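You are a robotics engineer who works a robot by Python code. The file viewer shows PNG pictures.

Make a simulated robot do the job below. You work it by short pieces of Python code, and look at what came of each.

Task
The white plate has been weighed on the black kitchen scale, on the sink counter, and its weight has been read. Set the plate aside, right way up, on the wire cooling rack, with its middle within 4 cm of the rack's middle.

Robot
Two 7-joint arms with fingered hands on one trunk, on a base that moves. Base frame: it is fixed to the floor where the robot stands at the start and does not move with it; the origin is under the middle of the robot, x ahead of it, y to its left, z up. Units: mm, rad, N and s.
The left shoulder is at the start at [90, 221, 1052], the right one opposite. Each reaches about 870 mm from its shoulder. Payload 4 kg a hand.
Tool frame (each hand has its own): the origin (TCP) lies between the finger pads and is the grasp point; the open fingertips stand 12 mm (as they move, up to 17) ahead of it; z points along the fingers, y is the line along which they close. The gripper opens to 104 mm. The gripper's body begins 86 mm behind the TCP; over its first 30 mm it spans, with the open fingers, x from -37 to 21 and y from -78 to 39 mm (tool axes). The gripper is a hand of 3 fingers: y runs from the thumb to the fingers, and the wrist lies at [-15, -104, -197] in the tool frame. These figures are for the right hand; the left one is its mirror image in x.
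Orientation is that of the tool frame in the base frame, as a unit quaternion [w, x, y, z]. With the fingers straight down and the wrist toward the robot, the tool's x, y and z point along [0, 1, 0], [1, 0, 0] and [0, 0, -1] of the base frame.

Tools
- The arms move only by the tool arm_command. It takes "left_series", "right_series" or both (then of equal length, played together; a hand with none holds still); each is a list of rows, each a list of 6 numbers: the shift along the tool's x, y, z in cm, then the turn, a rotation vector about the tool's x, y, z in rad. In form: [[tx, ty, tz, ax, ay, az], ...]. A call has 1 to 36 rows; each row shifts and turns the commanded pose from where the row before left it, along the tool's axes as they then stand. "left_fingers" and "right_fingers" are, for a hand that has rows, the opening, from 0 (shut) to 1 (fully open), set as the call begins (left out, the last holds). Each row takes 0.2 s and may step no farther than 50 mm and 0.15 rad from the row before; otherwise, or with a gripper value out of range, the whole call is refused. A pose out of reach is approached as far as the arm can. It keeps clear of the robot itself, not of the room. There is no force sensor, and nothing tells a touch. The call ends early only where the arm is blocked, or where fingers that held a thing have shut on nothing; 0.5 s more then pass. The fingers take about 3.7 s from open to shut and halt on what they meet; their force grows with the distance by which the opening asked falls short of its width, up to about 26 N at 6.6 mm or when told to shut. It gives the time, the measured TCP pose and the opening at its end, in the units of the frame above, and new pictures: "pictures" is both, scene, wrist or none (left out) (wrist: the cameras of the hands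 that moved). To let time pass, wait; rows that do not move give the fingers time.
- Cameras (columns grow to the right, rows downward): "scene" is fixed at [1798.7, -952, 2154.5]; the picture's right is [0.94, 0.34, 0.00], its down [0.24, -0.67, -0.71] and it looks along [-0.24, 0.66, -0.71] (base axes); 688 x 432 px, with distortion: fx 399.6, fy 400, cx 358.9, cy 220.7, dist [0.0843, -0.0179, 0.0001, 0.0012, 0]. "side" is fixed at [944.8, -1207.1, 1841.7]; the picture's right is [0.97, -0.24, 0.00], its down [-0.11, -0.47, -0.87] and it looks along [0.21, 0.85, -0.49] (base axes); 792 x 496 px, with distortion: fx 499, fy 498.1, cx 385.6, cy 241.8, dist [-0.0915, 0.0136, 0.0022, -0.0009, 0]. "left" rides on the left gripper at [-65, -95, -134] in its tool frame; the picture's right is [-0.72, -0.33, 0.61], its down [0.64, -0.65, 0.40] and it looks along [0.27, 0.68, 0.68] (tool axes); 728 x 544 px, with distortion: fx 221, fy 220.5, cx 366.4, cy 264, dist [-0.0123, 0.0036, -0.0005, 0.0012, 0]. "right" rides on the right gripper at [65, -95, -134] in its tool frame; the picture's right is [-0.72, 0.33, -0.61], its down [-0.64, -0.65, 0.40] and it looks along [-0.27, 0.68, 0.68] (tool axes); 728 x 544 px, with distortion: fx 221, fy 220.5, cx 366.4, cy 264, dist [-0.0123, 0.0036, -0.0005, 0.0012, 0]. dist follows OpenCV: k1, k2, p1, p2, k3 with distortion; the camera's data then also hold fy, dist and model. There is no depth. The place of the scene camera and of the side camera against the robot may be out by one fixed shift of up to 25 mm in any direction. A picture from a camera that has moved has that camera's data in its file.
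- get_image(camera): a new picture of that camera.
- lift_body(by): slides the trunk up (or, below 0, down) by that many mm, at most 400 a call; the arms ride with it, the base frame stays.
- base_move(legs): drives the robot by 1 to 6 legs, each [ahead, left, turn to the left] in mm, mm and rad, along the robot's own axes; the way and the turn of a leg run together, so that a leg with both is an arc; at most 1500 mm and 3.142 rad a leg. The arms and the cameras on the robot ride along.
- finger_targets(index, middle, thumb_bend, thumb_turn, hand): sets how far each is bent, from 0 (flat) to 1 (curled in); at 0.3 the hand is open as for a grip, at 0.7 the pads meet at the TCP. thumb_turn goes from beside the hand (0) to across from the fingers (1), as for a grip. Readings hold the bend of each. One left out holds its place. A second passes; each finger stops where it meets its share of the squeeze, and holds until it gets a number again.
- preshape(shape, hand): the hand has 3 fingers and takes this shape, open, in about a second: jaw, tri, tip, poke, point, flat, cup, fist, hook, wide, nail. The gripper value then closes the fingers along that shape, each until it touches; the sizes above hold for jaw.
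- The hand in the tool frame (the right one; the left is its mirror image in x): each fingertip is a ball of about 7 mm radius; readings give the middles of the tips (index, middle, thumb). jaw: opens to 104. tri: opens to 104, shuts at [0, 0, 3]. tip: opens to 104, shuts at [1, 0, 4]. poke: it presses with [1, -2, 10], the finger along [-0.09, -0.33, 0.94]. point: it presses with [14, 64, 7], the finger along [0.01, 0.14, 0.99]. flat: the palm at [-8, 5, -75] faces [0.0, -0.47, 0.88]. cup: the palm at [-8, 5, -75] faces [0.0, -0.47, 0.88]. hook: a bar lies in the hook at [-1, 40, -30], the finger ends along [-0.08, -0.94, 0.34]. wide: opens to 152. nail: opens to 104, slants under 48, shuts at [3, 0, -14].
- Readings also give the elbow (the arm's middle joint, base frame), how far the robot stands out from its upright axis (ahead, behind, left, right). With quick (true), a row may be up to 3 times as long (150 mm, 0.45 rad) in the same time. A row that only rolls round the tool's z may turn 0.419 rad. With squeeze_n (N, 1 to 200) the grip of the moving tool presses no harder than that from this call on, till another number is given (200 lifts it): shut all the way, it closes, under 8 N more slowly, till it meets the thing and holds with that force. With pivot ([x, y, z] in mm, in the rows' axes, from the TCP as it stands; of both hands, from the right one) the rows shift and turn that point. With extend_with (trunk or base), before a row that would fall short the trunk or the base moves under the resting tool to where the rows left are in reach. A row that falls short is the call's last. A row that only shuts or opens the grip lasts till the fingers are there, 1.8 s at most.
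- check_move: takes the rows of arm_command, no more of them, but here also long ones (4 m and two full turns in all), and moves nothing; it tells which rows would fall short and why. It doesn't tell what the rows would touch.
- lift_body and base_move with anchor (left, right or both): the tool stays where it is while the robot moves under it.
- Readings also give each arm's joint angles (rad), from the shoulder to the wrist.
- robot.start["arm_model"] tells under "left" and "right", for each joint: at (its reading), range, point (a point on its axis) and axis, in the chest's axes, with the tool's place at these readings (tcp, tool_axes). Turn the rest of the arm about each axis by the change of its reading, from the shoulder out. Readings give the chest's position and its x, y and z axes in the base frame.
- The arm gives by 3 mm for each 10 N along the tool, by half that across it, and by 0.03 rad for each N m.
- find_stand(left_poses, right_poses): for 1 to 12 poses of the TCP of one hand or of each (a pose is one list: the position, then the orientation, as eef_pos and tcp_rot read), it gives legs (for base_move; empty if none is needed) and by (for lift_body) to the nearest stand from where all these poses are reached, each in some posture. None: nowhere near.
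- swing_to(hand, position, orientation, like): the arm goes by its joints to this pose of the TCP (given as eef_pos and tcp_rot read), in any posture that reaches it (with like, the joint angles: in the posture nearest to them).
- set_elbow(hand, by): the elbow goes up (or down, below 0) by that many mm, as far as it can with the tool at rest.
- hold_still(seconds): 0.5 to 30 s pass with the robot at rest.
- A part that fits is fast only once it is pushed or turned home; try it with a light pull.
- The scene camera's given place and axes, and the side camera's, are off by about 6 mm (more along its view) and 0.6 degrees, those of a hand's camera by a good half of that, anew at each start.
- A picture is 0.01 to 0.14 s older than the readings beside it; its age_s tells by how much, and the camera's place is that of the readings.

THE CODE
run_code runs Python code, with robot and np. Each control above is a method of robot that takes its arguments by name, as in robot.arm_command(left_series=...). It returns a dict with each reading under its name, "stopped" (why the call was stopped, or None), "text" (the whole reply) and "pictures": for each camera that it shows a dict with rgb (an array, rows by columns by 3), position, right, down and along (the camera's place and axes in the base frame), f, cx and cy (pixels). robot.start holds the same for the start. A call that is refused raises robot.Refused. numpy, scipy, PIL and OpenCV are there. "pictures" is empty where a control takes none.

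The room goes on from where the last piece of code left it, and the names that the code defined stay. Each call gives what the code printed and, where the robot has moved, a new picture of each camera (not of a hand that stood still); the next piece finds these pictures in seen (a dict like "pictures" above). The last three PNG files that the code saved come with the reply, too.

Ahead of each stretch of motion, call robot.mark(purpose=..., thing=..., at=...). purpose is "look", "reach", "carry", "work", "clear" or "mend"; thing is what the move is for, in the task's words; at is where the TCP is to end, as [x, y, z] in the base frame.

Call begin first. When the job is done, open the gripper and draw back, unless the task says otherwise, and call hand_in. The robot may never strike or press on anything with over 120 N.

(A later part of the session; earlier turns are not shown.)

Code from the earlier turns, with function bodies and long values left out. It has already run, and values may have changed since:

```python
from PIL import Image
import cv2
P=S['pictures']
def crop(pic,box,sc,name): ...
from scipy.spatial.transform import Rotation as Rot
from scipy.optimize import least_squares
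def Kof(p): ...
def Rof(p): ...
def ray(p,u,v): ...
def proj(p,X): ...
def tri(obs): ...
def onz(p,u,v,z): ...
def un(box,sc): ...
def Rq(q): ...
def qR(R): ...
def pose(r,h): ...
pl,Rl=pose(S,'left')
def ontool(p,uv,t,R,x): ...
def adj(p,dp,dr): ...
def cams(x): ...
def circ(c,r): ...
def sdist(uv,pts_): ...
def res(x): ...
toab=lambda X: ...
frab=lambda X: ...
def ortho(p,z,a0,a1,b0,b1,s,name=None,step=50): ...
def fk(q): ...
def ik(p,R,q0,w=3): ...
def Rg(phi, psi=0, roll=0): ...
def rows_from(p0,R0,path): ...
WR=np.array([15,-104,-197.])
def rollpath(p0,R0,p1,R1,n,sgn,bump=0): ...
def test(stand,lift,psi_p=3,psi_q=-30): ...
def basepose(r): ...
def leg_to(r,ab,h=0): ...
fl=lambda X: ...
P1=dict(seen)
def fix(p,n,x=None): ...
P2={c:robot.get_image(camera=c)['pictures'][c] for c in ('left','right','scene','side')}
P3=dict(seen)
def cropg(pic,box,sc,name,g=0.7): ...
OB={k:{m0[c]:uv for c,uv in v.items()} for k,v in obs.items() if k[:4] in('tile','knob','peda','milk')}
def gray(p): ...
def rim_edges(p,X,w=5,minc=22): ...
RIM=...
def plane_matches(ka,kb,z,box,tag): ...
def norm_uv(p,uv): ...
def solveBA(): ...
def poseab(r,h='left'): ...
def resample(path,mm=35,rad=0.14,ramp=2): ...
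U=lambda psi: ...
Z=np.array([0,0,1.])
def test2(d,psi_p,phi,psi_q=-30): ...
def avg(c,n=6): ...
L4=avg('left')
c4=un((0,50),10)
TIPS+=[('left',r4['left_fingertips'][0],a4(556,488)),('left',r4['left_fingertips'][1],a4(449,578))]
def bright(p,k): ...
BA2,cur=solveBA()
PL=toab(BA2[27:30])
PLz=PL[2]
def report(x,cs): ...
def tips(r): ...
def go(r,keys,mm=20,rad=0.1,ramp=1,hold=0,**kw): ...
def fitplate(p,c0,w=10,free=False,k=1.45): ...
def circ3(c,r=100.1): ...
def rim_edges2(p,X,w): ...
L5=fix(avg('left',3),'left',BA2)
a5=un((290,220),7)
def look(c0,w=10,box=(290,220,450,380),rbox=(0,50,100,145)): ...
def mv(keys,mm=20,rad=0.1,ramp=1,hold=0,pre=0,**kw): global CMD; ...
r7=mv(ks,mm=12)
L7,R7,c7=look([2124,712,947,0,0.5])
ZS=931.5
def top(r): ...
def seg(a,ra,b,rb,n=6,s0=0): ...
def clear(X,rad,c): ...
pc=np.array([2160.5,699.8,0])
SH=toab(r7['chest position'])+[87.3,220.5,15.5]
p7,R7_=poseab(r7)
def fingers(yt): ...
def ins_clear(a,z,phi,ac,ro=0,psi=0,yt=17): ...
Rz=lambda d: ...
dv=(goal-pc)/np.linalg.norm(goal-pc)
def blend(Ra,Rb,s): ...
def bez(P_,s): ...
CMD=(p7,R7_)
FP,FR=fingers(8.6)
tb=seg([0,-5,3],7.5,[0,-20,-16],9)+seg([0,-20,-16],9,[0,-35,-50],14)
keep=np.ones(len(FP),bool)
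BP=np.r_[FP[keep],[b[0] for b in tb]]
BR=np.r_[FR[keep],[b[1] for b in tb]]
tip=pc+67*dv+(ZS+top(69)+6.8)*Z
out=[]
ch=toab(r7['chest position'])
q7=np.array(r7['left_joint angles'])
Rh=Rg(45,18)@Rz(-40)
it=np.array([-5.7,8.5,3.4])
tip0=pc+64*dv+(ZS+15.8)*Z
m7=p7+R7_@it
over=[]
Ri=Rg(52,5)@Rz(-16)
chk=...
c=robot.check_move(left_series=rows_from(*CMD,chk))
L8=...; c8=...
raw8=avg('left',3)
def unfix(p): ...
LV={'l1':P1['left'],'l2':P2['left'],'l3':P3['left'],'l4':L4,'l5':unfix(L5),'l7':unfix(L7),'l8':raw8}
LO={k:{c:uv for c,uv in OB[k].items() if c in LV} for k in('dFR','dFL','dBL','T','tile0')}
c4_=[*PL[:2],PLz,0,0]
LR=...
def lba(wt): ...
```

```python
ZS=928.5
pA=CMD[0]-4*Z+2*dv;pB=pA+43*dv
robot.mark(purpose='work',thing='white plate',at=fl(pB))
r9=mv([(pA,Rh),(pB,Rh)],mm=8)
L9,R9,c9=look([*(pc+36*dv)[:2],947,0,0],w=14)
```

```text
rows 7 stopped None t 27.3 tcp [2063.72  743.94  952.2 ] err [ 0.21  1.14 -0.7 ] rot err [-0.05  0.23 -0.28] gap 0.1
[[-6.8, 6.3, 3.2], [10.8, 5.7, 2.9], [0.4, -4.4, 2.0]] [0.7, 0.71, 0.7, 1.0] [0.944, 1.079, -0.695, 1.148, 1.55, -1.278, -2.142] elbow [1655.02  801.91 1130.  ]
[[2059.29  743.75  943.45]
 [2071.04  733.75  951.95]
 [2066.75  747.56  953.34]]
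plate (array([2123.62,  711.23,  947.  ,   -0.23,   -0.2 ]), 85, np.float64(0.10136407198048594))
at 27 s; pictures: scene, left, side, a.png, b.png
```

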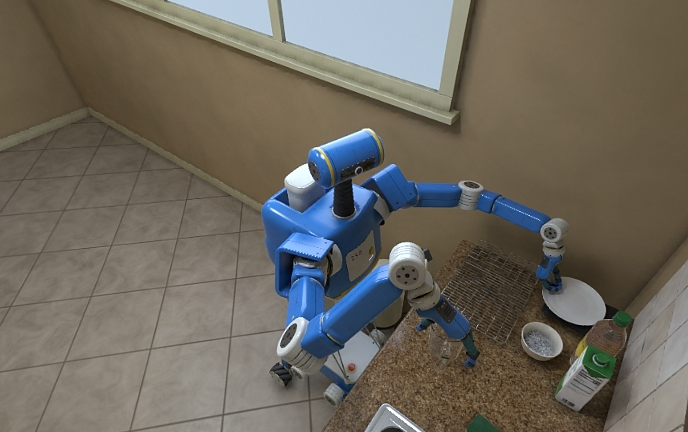

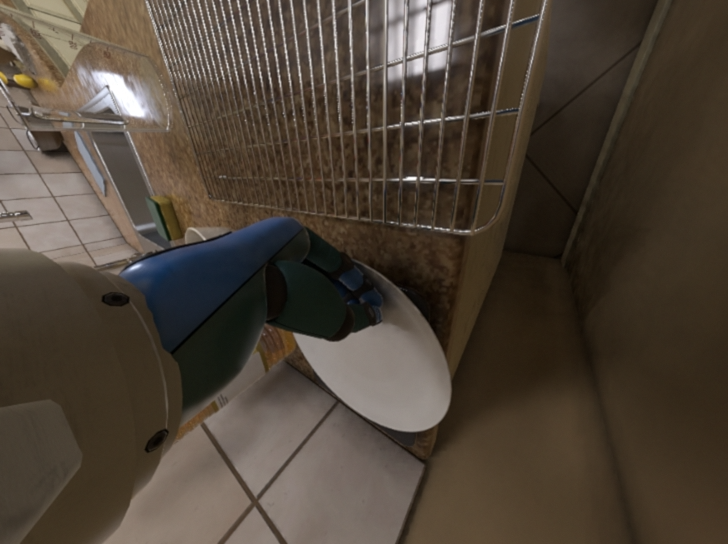

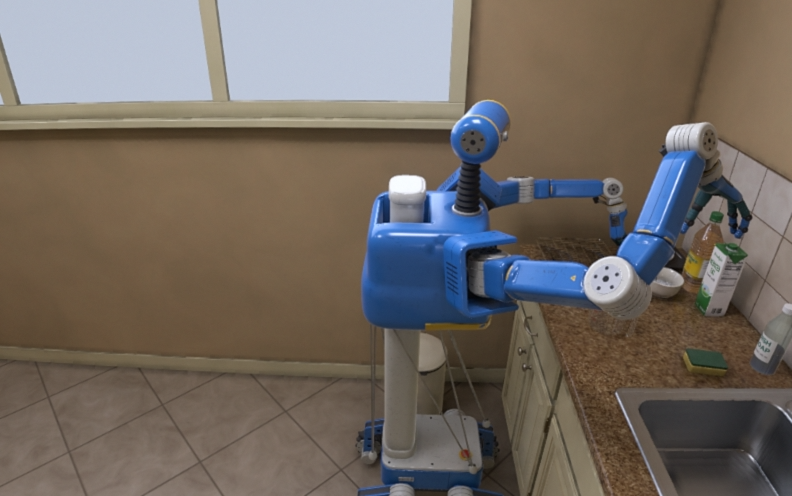

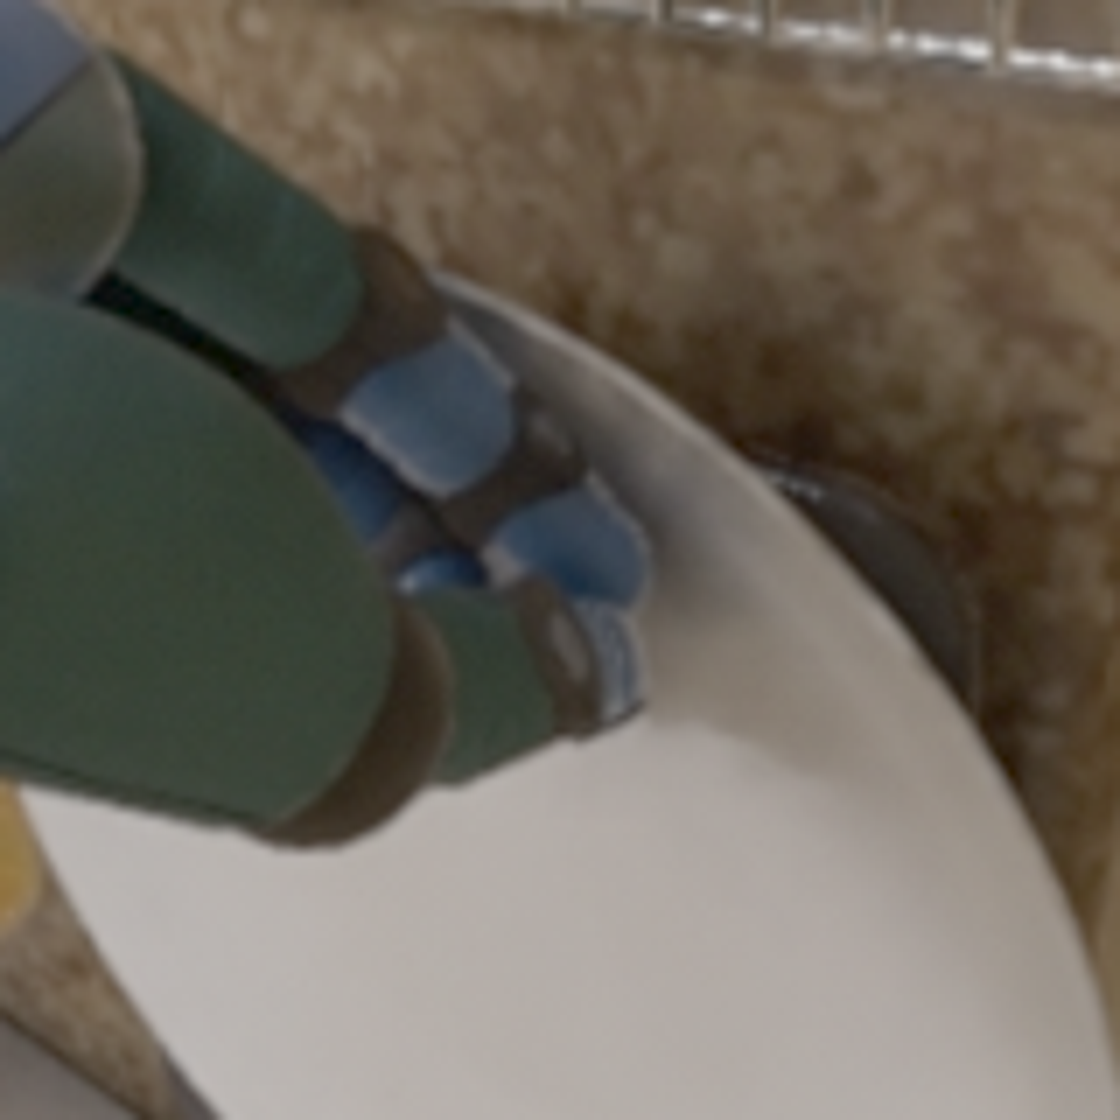

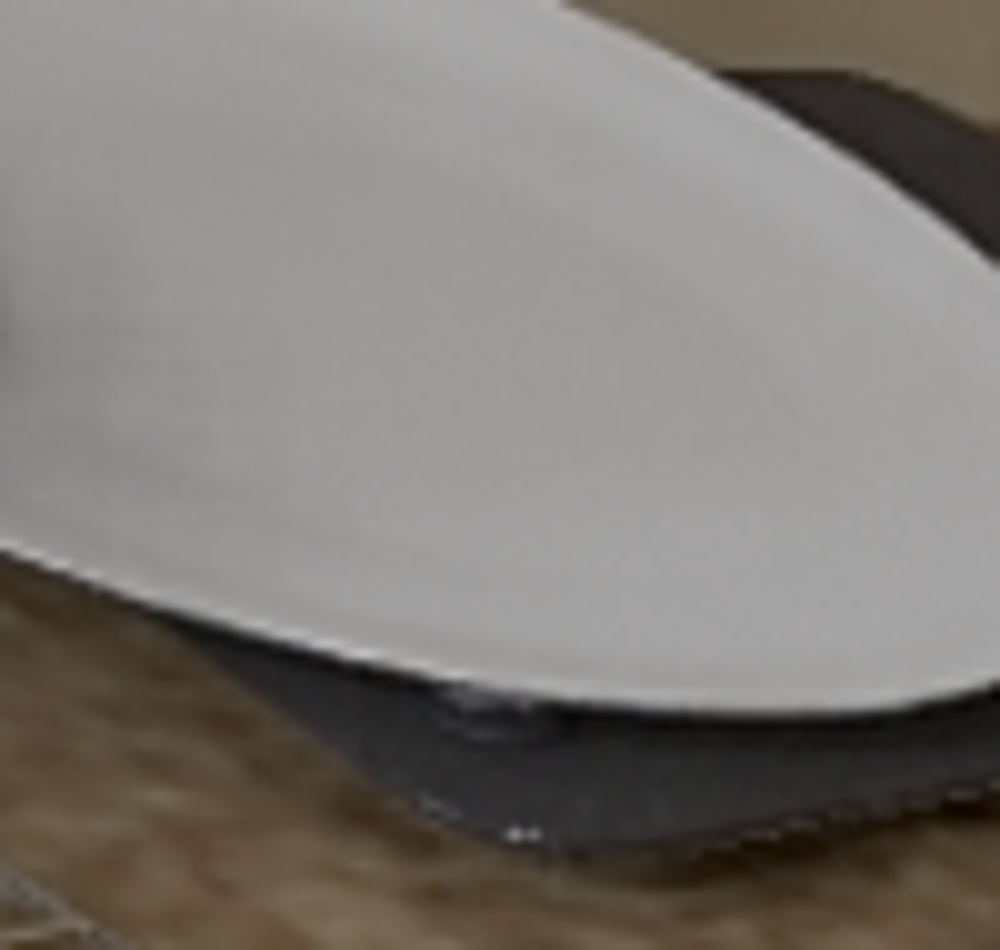

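```python
ZS=927.5;ZR=927.0
def top(r): return np.interp(r,[0,55,74,85,92,100],[4.8,4.8,9,14,18.5,21])
prof=np.c_[np.linspace(0,101,102),top(np.linspace(0,101,102))]
und=np.c_[np.linspace(0,101,203),np.interp(np.linspace(0,101,203),[0,56,75,85,92,101],[0,0,5,9.5,13.8,17.3])]
def fingers(yt):
    out=[]
    for x0,x1,m,tp,dip,pip in [(11,12,(28,-82),(16.4,3.0),(31,-5.6),(42,-34)),(-6,-10,(26,-80),(17.4,4.1),(24,-13),(32,-35))]:
        m=np.array(m,float);a=(yt-tp[0])/86;Rm=np.array([[np.cos(a),np.sin(a)],[-np.sin(a),np.cos(a)]]);f=lambda q:m+Rm@(np.array(q)-m)
        out+=seg([x0,*f(tp)],7,[x0,*f(dip)],8,5)+seg([x0,*f(dip)],8,[x1,*f(pip)],8.8,8)+seg([x1,*f(pip)],8.8,[x1,*m],12,8)
    return np.array([b[0] for b in out]),np.array([b[1] for b in out])
FPc={}
def clr(p,R,c,yt=17):
    if yt not in FPc: FPc[yt]=fingers(yt)
    FP,FR=FPc[yt];X=p+FP@R.T
    rz=np.c_[np.hypot(X[:,0]-c[0],X[:,1]-c[1]),X[:,2]-ZS];d=np.linalg.norm(rz[:,None]-np.r_[und,prof][None],axis=2).min(1)
    rk=np.hypot(np.maximum(X[:,0]-2001,0),np.maximum(X[:,2]-ZR,0));s=np.hypot(np.maximum(2051.5-X[:,0],0),np.maximum(X[:,2]-ZS,0))
    return np.array([(d-FR).min(),min((rk-FR).min(),(X[:,2]-910-FR).min()),(s-FR).min(),clear(p+R@[0,-yt-1,3],7.5,c)[0]])
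def inspose(a,z,phi,c,ro,psi,yt=17):
    R=Rg(phi,psi)@Rz(ro);return np.array([a,c[1]+(a-c[0])*np.tan(np.radians(psi)),z])-R@[0,yt,3.7],R
for ac,ro,psi in [(2121,0,2),(2121,-12,0),(2121,-20,-5),(2121,-20,0)]:
    print(ac,ro,psi);c=np.array([ac,712.5,0])
    for a in (2005,2012,2020,2028,2035,2041):
        b=max(((clr(*inspose(a,z,phi,c,ro,psi),c)[[0,1,3]].min(),z,phi) for z in np.arange(918,944,.5) for phi in range(38,60,3)))
        print('  ',a,np.array(b),clr(*inspose(a,b[1],b[2],c,ro,psi),c))
```

```text
2121 0 2
   2005 [  8.2 943.   59. ] [ 8.2   8.51 41.95  9.09]
   2012 [  3.51 938.    59.  ] [ 3.75  3.51 33.82  8.24]
   2020 [  0.77 935.    59.  ] [ 0.94  0.77 25.34  9.16]
   2028 [  0.2 929.   59. ] [ 0.2   0.33 16.52  5.65]
   2035 [ -0.27 925.    56.  ] [-0.17 -0.27  9.46  4.53]
   2041 [ -0.64 923.    53.  ] [-0.61 -0.64  3.48  4.83]
2121 -12 0
   2005 [  7.18 943.5   47.  ] [ 7.27  7.18 41.7  12.97]
   2012 [  2.85 936.    59.  ] [ 2.88  2.85 32.21  5.74]
   2020 [  1.25 933.5   59.  ] [ 1.55  1.25 23.83  7.04]
   2028 [  1.59 928.    59.  ] [ 1.82  1.59 14.97  4.07]
   2035 [  1.33 924.5   56.  ] [1.33 1.56 7.95 3.4 ]
   2041 [  1.17 922.    53.  ] [1.43 1.17 2.04 3.37]
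2121 -20 -5
   2005 [  7.01 943.5   41.  ] [ 7.01  7.15 42.18 13.14]
   2012 [  2.47 935.    59.  ] [ 2.47  2.9  31.8   3.16]
   2020 [  1.44 932.5   59.  ] [ 1.44  1.49 23.43  4.62]
   2028 [  2.15 927.5   59.  ] [ 2.15  2.39 14.64  2.44]
   2035 [  1.71 924.    56.  ] [2.13 2.5  7.63 1.71]
   2041 [  1.67 921.5   53.  ] [1.89 2.17 1.77 1.67]
2121 -20 0
   2005 [  6.58 943.5   41.  ] [ 6.58  7.15 41.48 13.23]
   2012 [  2.4 934.5  59. ] [ 2.62  2.4  30.8   2.97]
   2020 [  1.75 932.    59.  ] [ 1.77  1.75 22.43  4.31]
   2028 [  2.03 927.    59.  ] [ 2.39  2.81 13.68  2.03]
   2035 [  1.78 924.    56.  ] [2.   3.29 6.72 1.78]
   2041 [  1.74 921.5   53.  ] [1.78 2.91 0.86 1.74]
at 27 s; pictures: none, as the robot has not moved
```

```python
def inspose2(a,db,z,phi,c,ro,psi,yt=18):
    R=Rg(phi,psi)@Rz(ro);return np.array([a,c[1]+db,z])-R@[0,yt,3.7],R
for ac,ro,psi,db in [(2123.6,-12,0,0),(2122,-12,15,-15),(2122,-8,25,-15),(2122,-16,25,-15),(2122,-10,35,-15),(2122,-15,-15,12)]:
    print(ac,ro,psi,db);c=np.array([ac,712,0])
    for a in (2012,2020,2028,2035,2040):
        b=max(((clr(*inspose2(a,db,z,phi,c,ro,psi),c,18)[[0,1,3]].min(),z,phi) for z in np.arange(918,942,.5) for phi in range(41,60,3)))
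        print('  ',a,np.array(b),clr(*inspose2(a,db,b[1],b[2],c,ro,psi),c,18))
```

```text
2123.6 -12 0 0
   2012 [  3.99 937.5   59.  ] [ 3.99  4.44 32.53  7.32]
   2020 [  1.82 934.    59.  ] [ 2.09  1.82 23.87  8.01]
   2028 [  2.59 929.    59.  ] [ 2.59  2.66 15.    5.82]
   2035 [  2.15 925.    56.  ] [2.15 2.31 7.87 4.73]
   2040 [  1.99 921.5   56.  ] [1.99 2.26 2.87 2.39]
2122 -12 15 -15
   2012 [  3.02 936.5   59.  ] [ 3.02  3.44 29.63  5.91]
   2020 [  2.85 932.5   59.  ] [ 2.85  3.01 20.85  6.22]
   2028 [  3.81 927.5   59.  ] [ 3.81  4.37 12.13  4.14]
   2035 [  3.08 923.5   56.  ] [3.39 4.04 5.14 3.08]
   2040 [  3.39 921.5   53.  ] [3.49 3.39 0.23 3.45]
2122 -8 25 -15
   2012 [  2.69 936.    59.  ] [ 2.82  2.69 28.29  4.75]
   2020 [  3.24 931.5   59.  ] [ 3.7   3.24 19.45  4.81]
   2028 [  3.98 927.    56.  ] [ 3.99  3.98 11.    4.87]
   2035 [  3.7 924.   53. ] [3.7  4.08 4.05 4.74]
   2040 [  3.31 921.5   53.  ] [ 3.33  3.31 -0.95  3.38]
2122 -16 25 -15
   2012 [  2.25 935.    56.  ] [ 2.25  2.61 27.37  2.71]
   2020 [  3.06 930.5   56.  ] [ 3.4   4.05 18.51  3.06]
   2028 [  3.27 926.    53.  ] [ 3.48  4.02 10.11  3.27]
   2035 [  3.27 923.    50.  ] [3.27 3.36 3.21 3.63]
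   2040 [  2.68 921.5   50.  ] [ 2.68  3.09 -1.79  3.24]
2122 -10 35 -15
   2012 [  2.35 935.    56.  ] [ 2.35  2.73 26.44  2.74]
   2020 [  3.55 930.5   53.  ] [ 3.63  3.72 17.7   3.55]
   2028 [  3.48 926.    50.  ] [3.58 3.48 9.34 4.16]
   2035 [  3.53 923.    50.  ] [3.53 4.28 2.34 3.91]
   2040 [  2.78 921.5   50.  ] [ 2.96  2.78 -2.66  3.52]
2122 -15 -15 12
   2012 [  4.29 937.    59.  ] [ 4.29  4.32 32.92  7.73]
   2020 [  1.43 934.    59.  ] [ 1.89  1.43 24.5   8.54]
   2028 [  1.56 929.5   59.  ] [ 1.56  1.64 16.06  6.45]
   2035 [  1.29 923.5   59.  ] [1.56 1.29 9.05 2.06]
   2040 [  1.35 923.5   53.  ] [1.35 1.36 3.92 5.63]
at 27 s; pictures: none, as the robot has not moved
```

```python
pc=np.array([2123.7,712,0.]);RO,PS=-10,12
def ip(a,z,phi): return inspose2(a,(a-pc[0])*np.tan(np.radians(10)),z,phi,pc,RO,PS)
pE,RE=ip(2008,940,55);p0,R0=CMD
way=[(bez([p0,p0+[0,0,34],pE+[-10,0,42],pE],s),blend(R0,RE,(s-0.12)/0.8)) for s in np.linspace(0,1,41)[1:]]
print(np.array([clr(p,R,pc,8 if i<4 else 13 if i<10 else 18)[[0,1,3]].min() for i,(p,R) in enumerate(way)]).round(0))
ins=[ip(2020,933,56),ip(2028,928.5,55),ip(2034,925.5,54),ip(2039,923,52)]
for k in ins: print(clr(*k,pc,18))
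c=robot.check_move(left_series=rows_from(*CMD,resample([CMD]+way,18,0.14,1)+ins));print(c['text'])
if 'every row is in reach' in c['text']:
    robot.mark(purpose='reach',thing='white plate',at=fl(ins[-1][0]))
    r10=mv(way,mm=18,rad=0.14,left_fingers=0.22)
    L10,R10,c10=look([*pc[:2],947,0,0])
```

```text
[ 3.  5.  7.  9.  8.  9. 11. 12. 12. 13. 11. 11. 11. 11. 11. 11. 12. 11. 11. 11. 11. 11. 11. 11. 11. 11. 11. 11. 11. 11. 11. 11. 10. 10. 10.  9.  9.  9.  9.  6.]
[ 3.76  1.6  21.82  7.53]
[ 4.77  2.35 13.14  6.88]
[3.86 2.7  7.01 5.67]
[3.86 2.17 2.06 5.12]
every row is in reach
left fingertips at the last pose, as now bent (base frame): [[2161.0, 100.0, 931.0], [2162.0, 83.0, 933.0], [2168.0, 95.0, 938.0]]
rows 7 stopped None t 29.8 tcp [2018.23  696.26  953.1 ] err [-1.25 -0.98 -0.1 ] rot err [ 0.01  0.28 -0.23] gap 24.0
[[-6.0, 19.9, 3.7], [11.1, 18.0, 4.1], [0.7, -20.8, 2.9]] [0.61, 0.61, 0.61, 1.0] [1.087, 1.019, -0.852, 1.204, 1.482, -1.649, -2.431] elbow [1678.89  776.41 1148.6 ]
[[2003.19  695.65  938.3 ]
 [2010.67  680.34  940.71]
 [2035.83  702.9   962.46]]
plate (array([2121.95,  712.81,  946.67,   -0.45,   -0.06]), 87, np.float64(0.09464285919025449))
at 30 s; pictures: scene, left, side, a.png, b.png
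```

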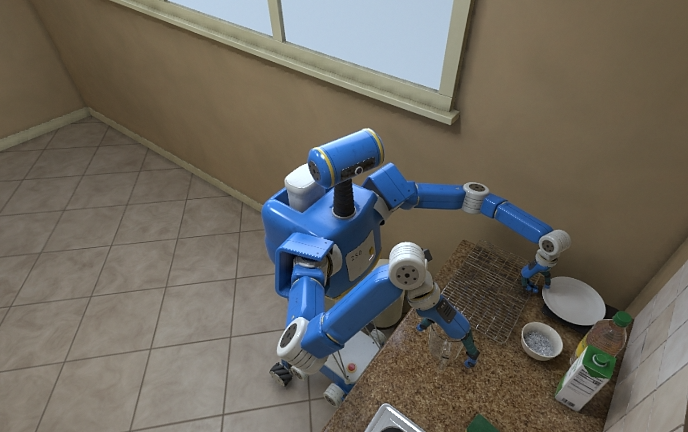

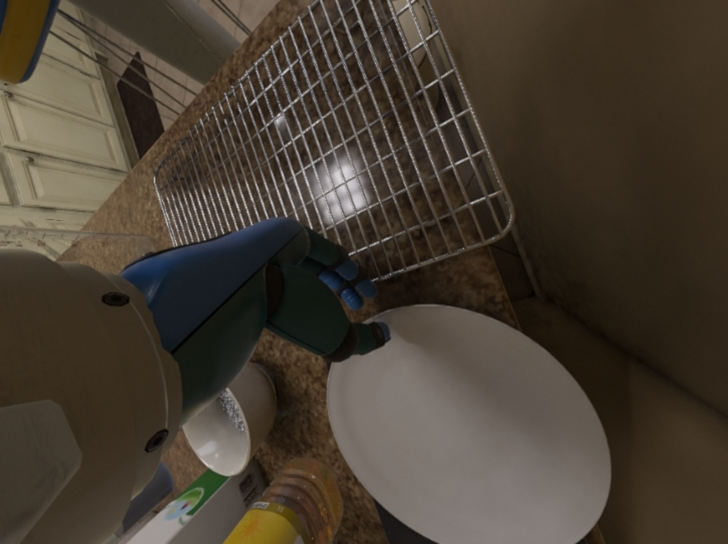

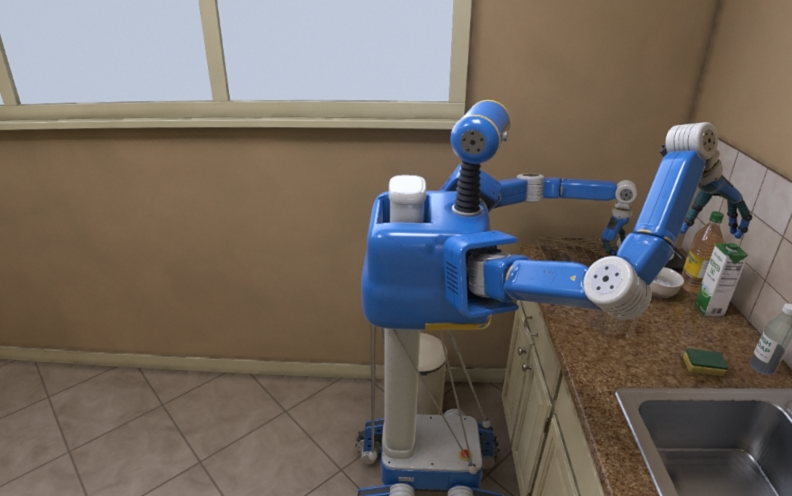

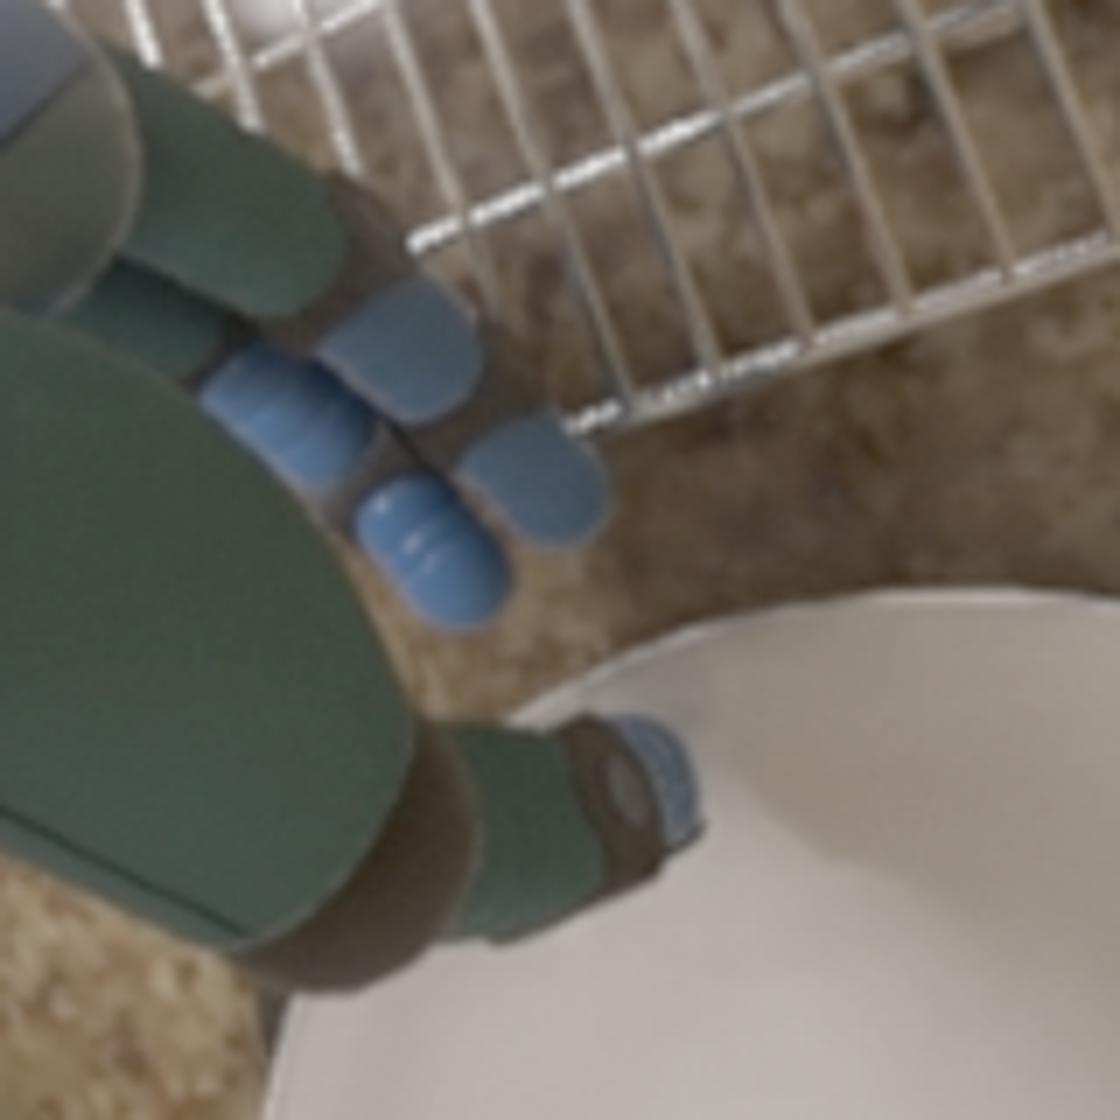

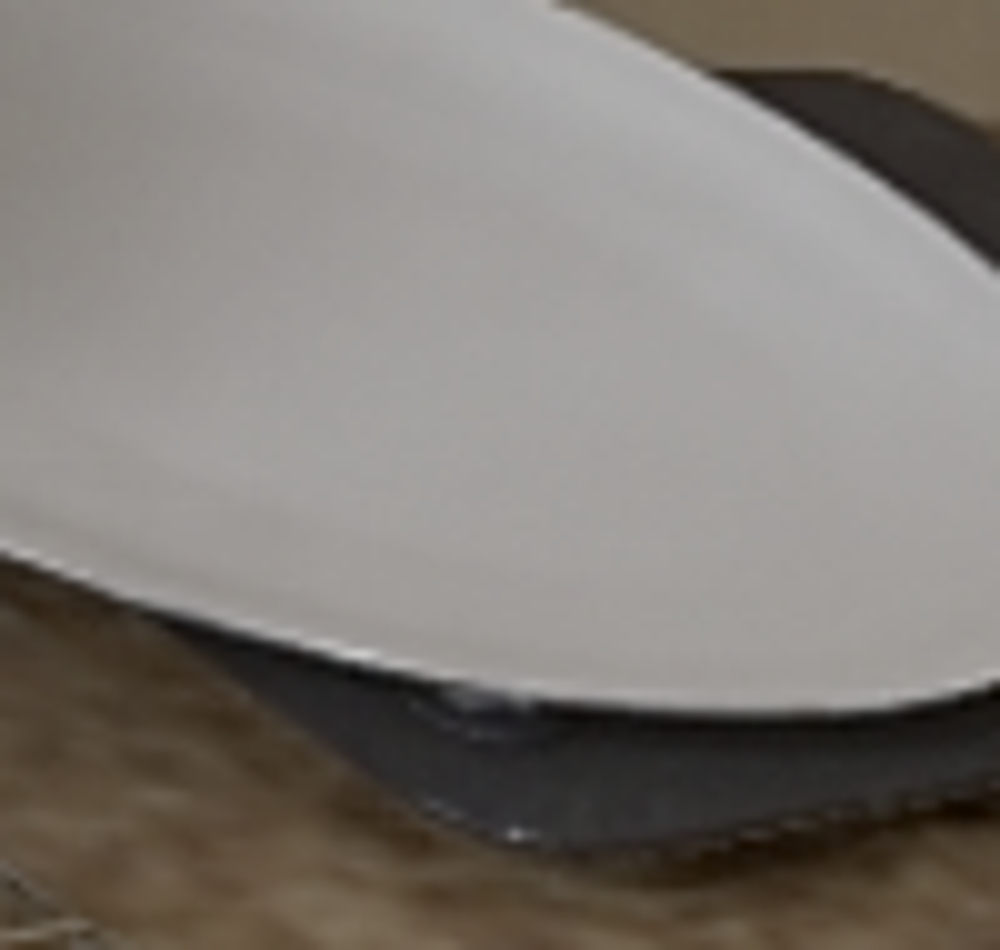

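```python
ks=[(p+[1,2,0],R) for p,R in ins]
robot.mark(purpose='reach',thing='white plate',at=fl(ks[-1][0]))
r11=mv(ks,mm=7)
L11,R11,c11=look([2122,712.8,947,0,0])
print(clr(*poseab(r11),c11,18))
d=np.hstack([ortho(x,926,1900,2040,690,830,4) for x in (L10,L11)]);Image.fromarray(d).save('c.png')
```

```text
rows 7 stopped None t 31.6 tcp [2050.89  703.58  937.4 ] err [ 0.11 -0.98  0.57] rot err [ 0.01  0.34 -0.18] gap 24.0
[[-6.0, 19.9, 3.7], [11.1, 18.0, 4.1], [0.7, -20.8, 2.9]] [0.61, 0.62, 0.61, 1.0] [1.112, 0.949, -0.871, 1.058, 1.426, -1.58, -2.517] elbow [1693.81  756.2  1142.4 ]
[[2036.61  703.12  921.86]
 [2043.98  687.79  924.48]
 [2068.    710.13  947.7 ]]
plate (array([2123.73,  714.89,  945.53,   -0.39,   -0.27]), 107, np.float64(0.09581976555044994))
[2.77 3.37 1.08 5.81]
at 32 s; pictures: scene, left, side, a.png, b.png, c.png
```

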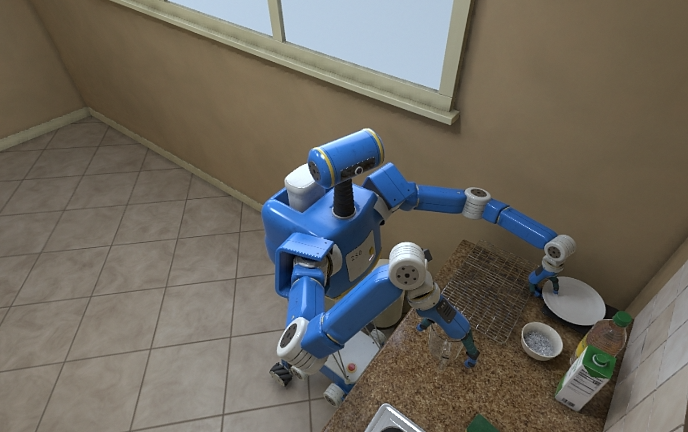

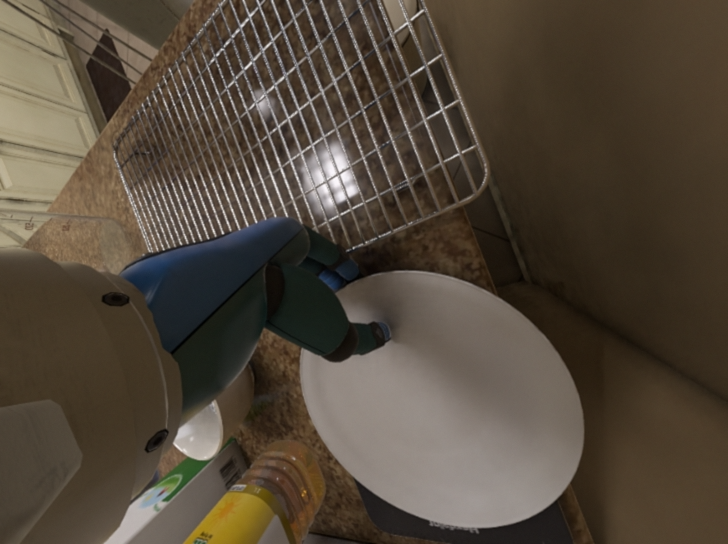

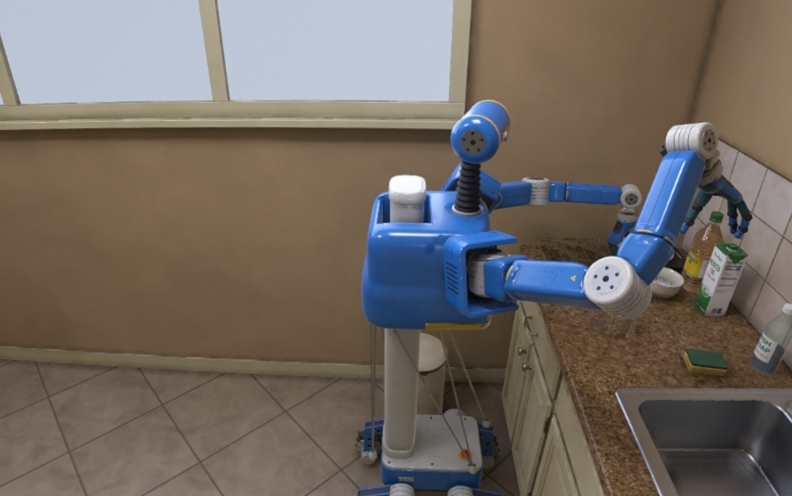

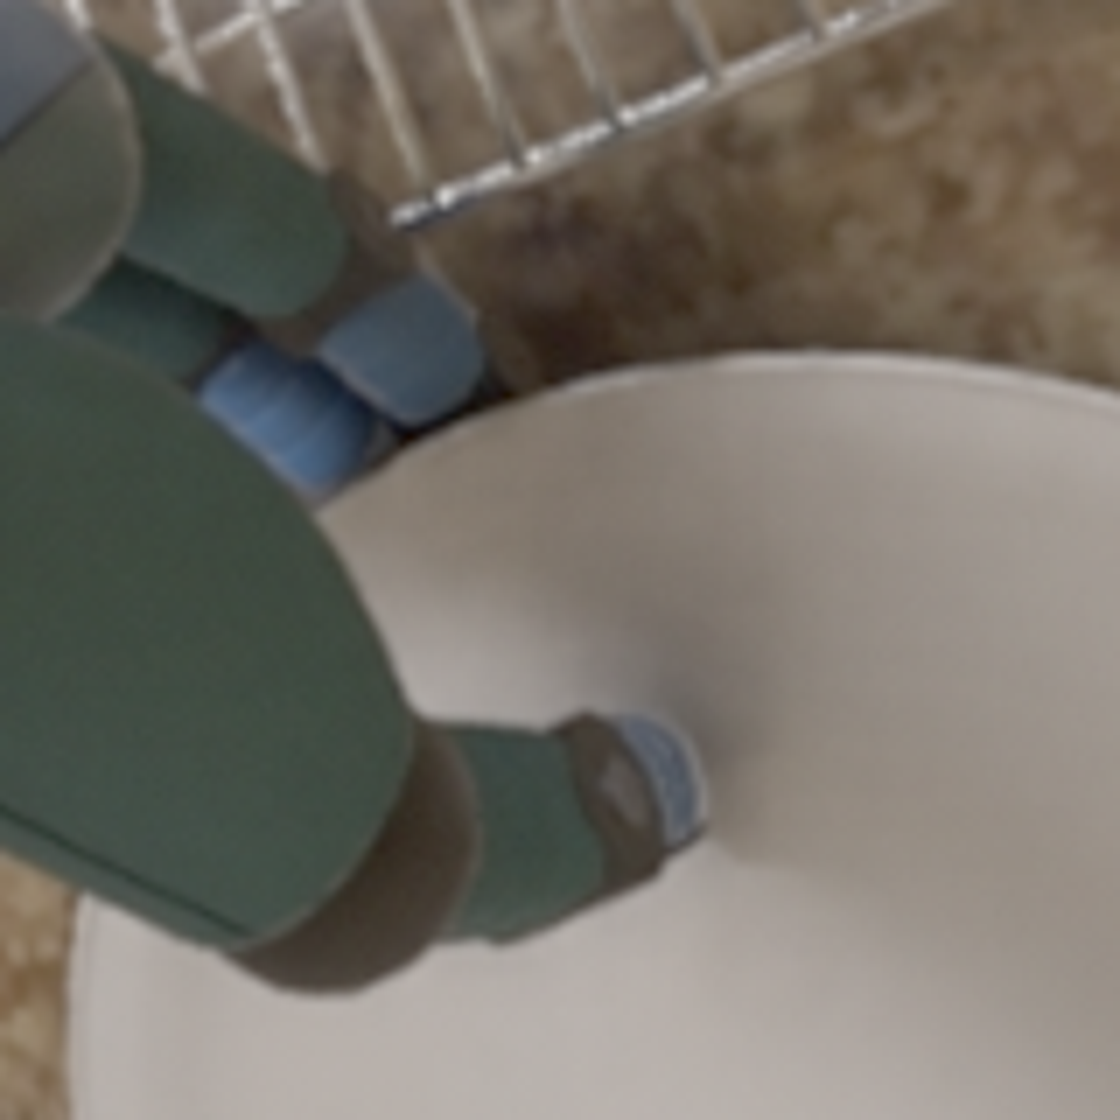

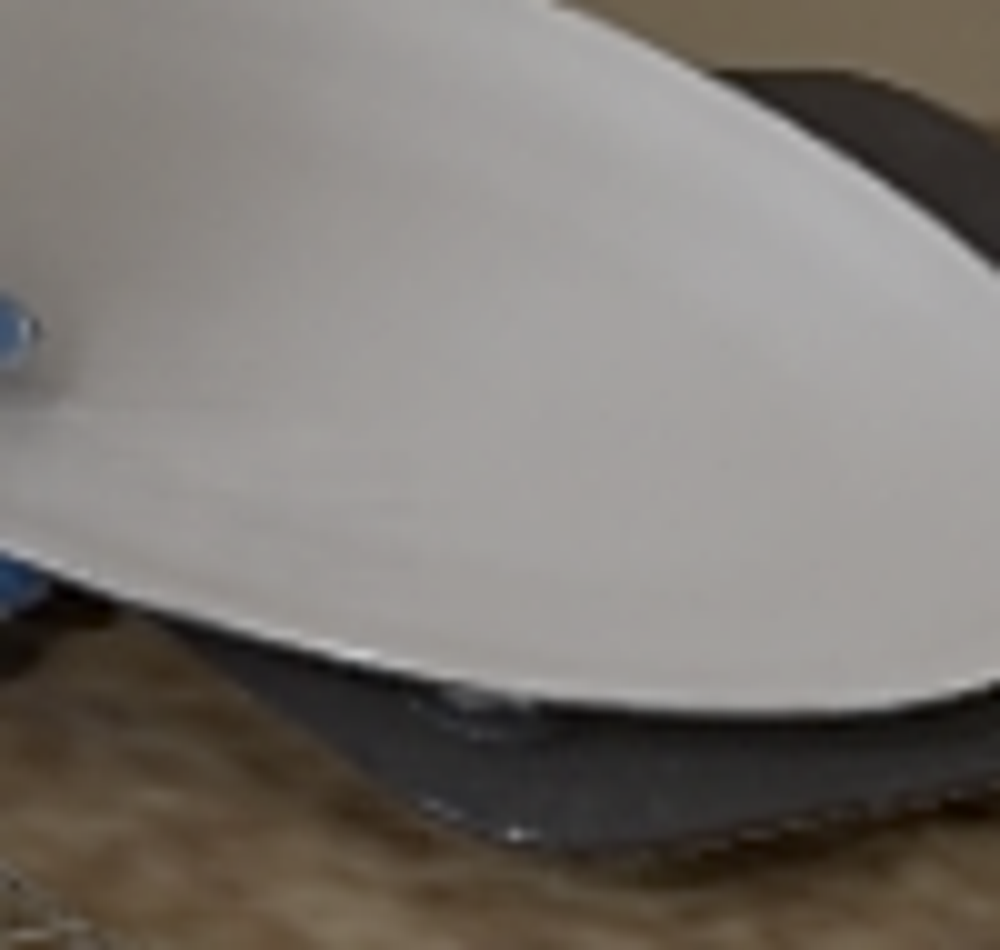

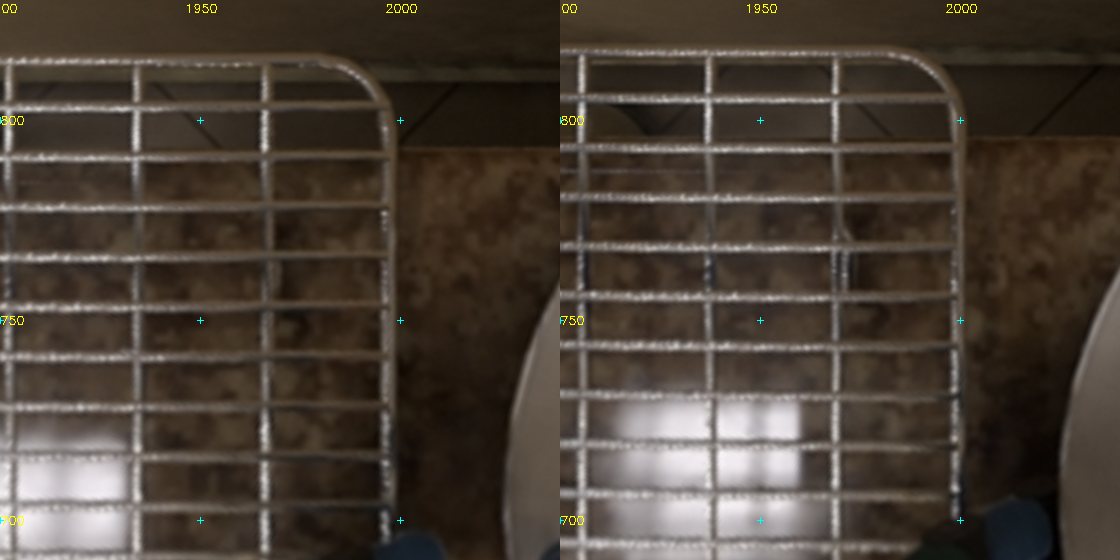

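```python
pc=np.array([2123,714,0.])
def bp(a,b,z,phi,ro,psi,yt=18.5):
    R=Rg(phi,psi)@Rz(ro);return np.array([a,b,z])-R@[0,yt,3.8],R
ks=[bp(2042.5,711,923.5,50,-10,3),bp(2043.5,712,929,44,-7,2),bp(2045.5,712,938,34,-3,2),bp(2047,712,946,26,0,2)]
for k in ks: print(clr(*k,pc,18))
c=robot.check_move(left_series=rows_from(*CMD,ks));print(c['text'])
robot.mark(purpose='reach',thing='white plate',at=fl(ks[-1][0]))
r12=mv(ks,mm=7,rad=0.1)
L12,R12,c12=look([2125,714,954,0,8])
```

```text
[ 0.92  1.85 -0.03  8.05]
[-3.63  2.29  0.5  16.07]
[-7.68  3.67  4.97 28.32]
[-7.82  5.05 11.2  37.82]
every row is in reach
left fingertips at the last pose, as now bent (base frame): [[2165.0, 110.0, 946.0], [2162.0, 94.0, 947.0], [2180.0, 101.0, 981.0]]
rows 8 stopped None t 33.7 tcp [2049.77  711.28  963.6 ] err [-1.92 -0.89 -0.69] rot err [-0.14  0.57 -0.1 ] gap 25.2
[[-6.0, 19.9, 3.7], [10.3, 19.9, 4.5], [0.7, -20.8, 2.9]] [0.61, 0.6, 0.6, 1.0] [0.915, 1.21, -0.848, 1.573, 1.197, -1.197, -2.55] elbow [1625.12  824.17 1145.1 ]
[[2043.99  717.05  944.13]
 [2045.24  700.78  943.81]
 [2061.69  711.01  980.91]]
plate (array([2127.89,  716.28,  959.65,   -0.14,    5.75]), 106, np.float64(0.09158291461534777))
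at 34 s; pictures: scene, left, side, a.png, b.png
```

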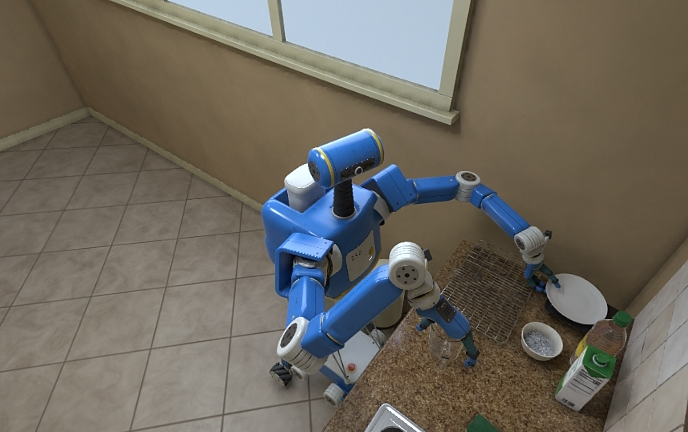

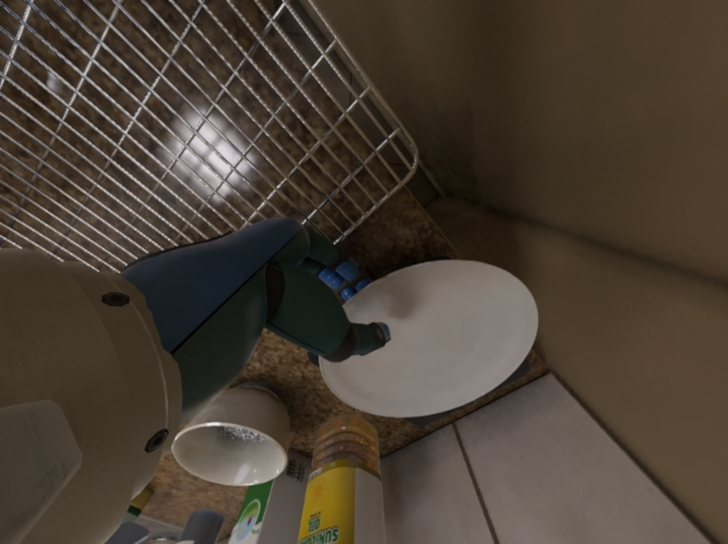

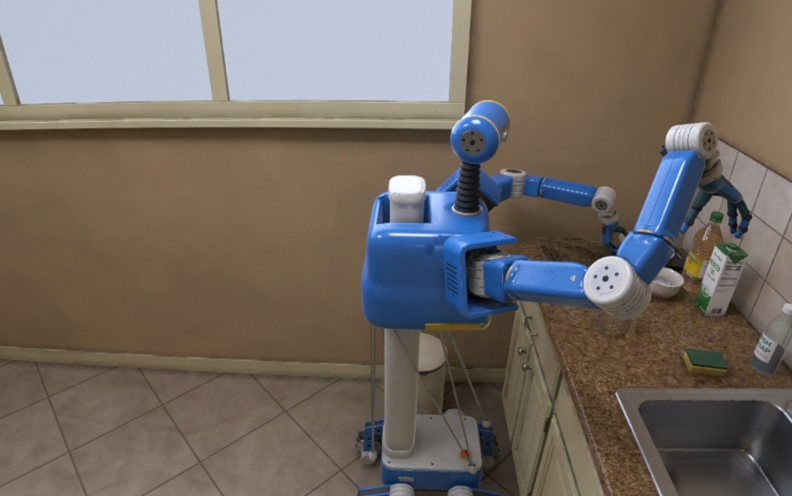

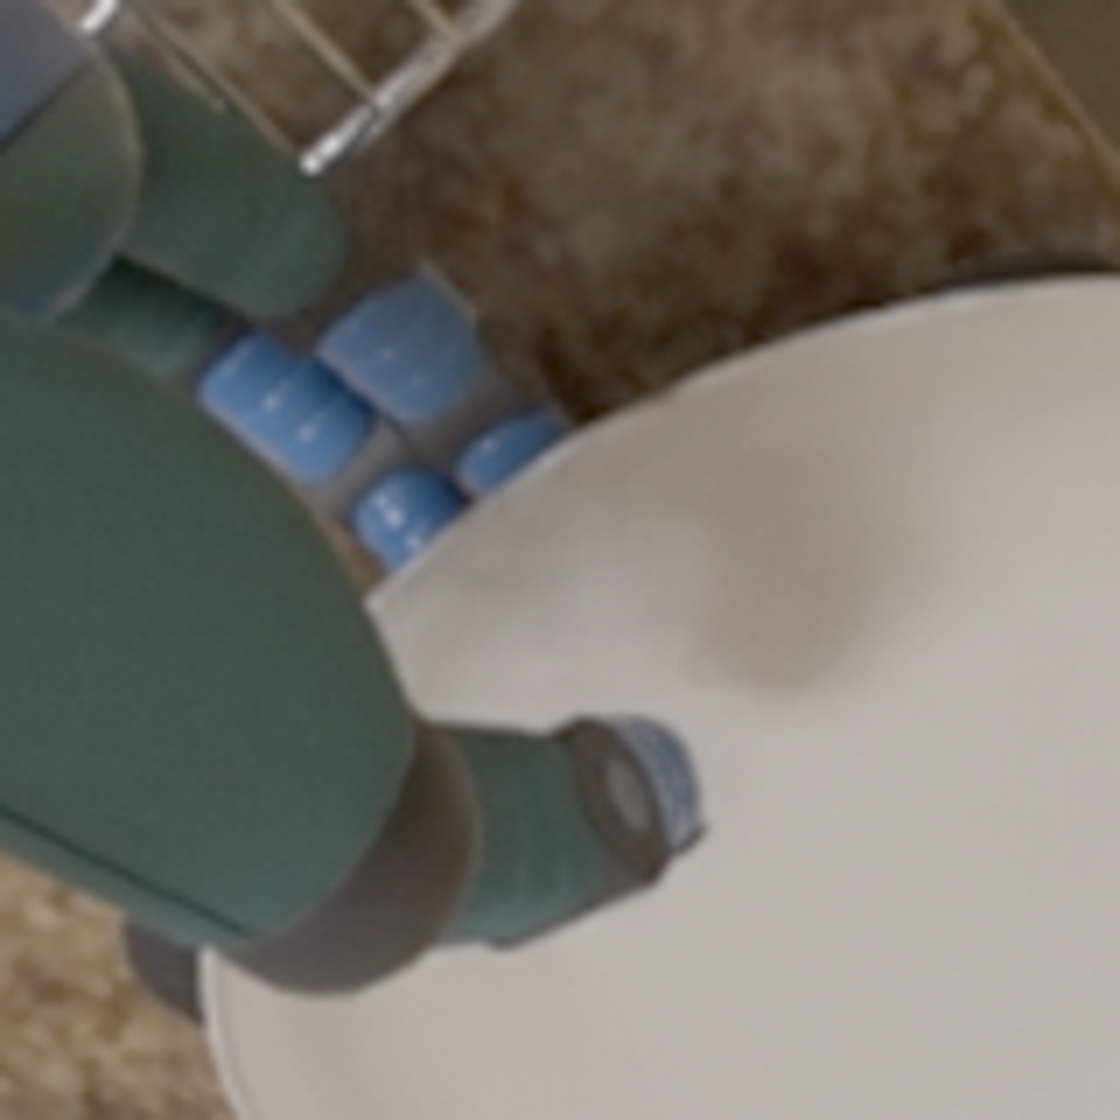

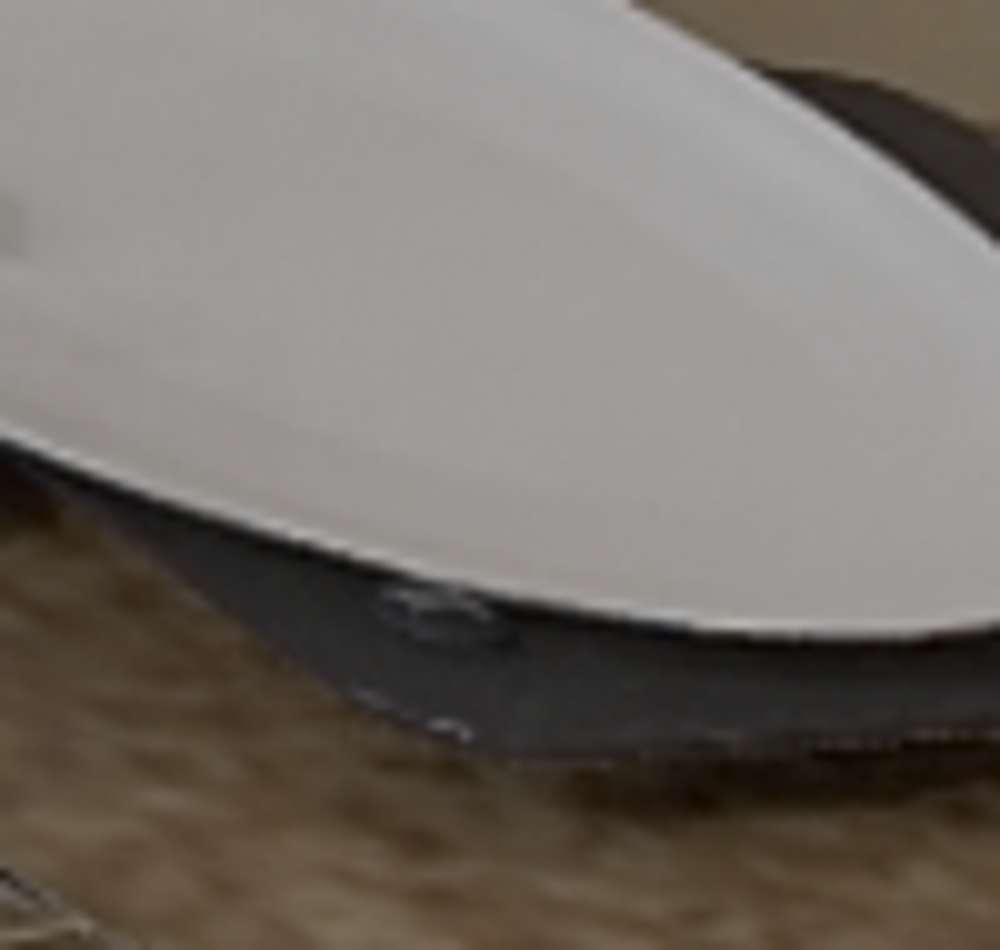

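```python
X=onz(R11,*c4(518,835),927.5);print('corner before',toab(X))
def lift_of(X,uv):
    o_=least_squares(lambda x:proj(R12,X+frab([x[0],0,x[1]]))[0]-uv,[0,0]);return o_.x,o_.fun
print('corner da,dz',lift_of(X,c4(448,728)))
X=onz(R11,*c4(490,735),929);print('button da,dz',lift_of(X,c4(432,642)))
cropg(R12,(0,20,170,150),7,'a.png',0.55);cropg(R11,(0,20,170,150),7,'b.png',0.55)
im=np.hstack([cv2.resize(((np.array(x['rgb'])[265:345,525:635]/255.)**0.6*255).astype(np.uint8),None,fx=6,fy=6,interpolation=cv2.INTER_CUBIC) for x in (P['scene'],avg('scene',3))]);Image.fromarray(im).save('c.png')
```

```text
corner before [2059.69  620.81  927.5 ]
corner da,dz (array([-2.87, 25.53]), array([ 0., -0.]))
button da,dz (array([-2.28, 21.5 ]), array([ 0., -0.]))
at 34 s; pictures: a.png, b.png, c.png
```

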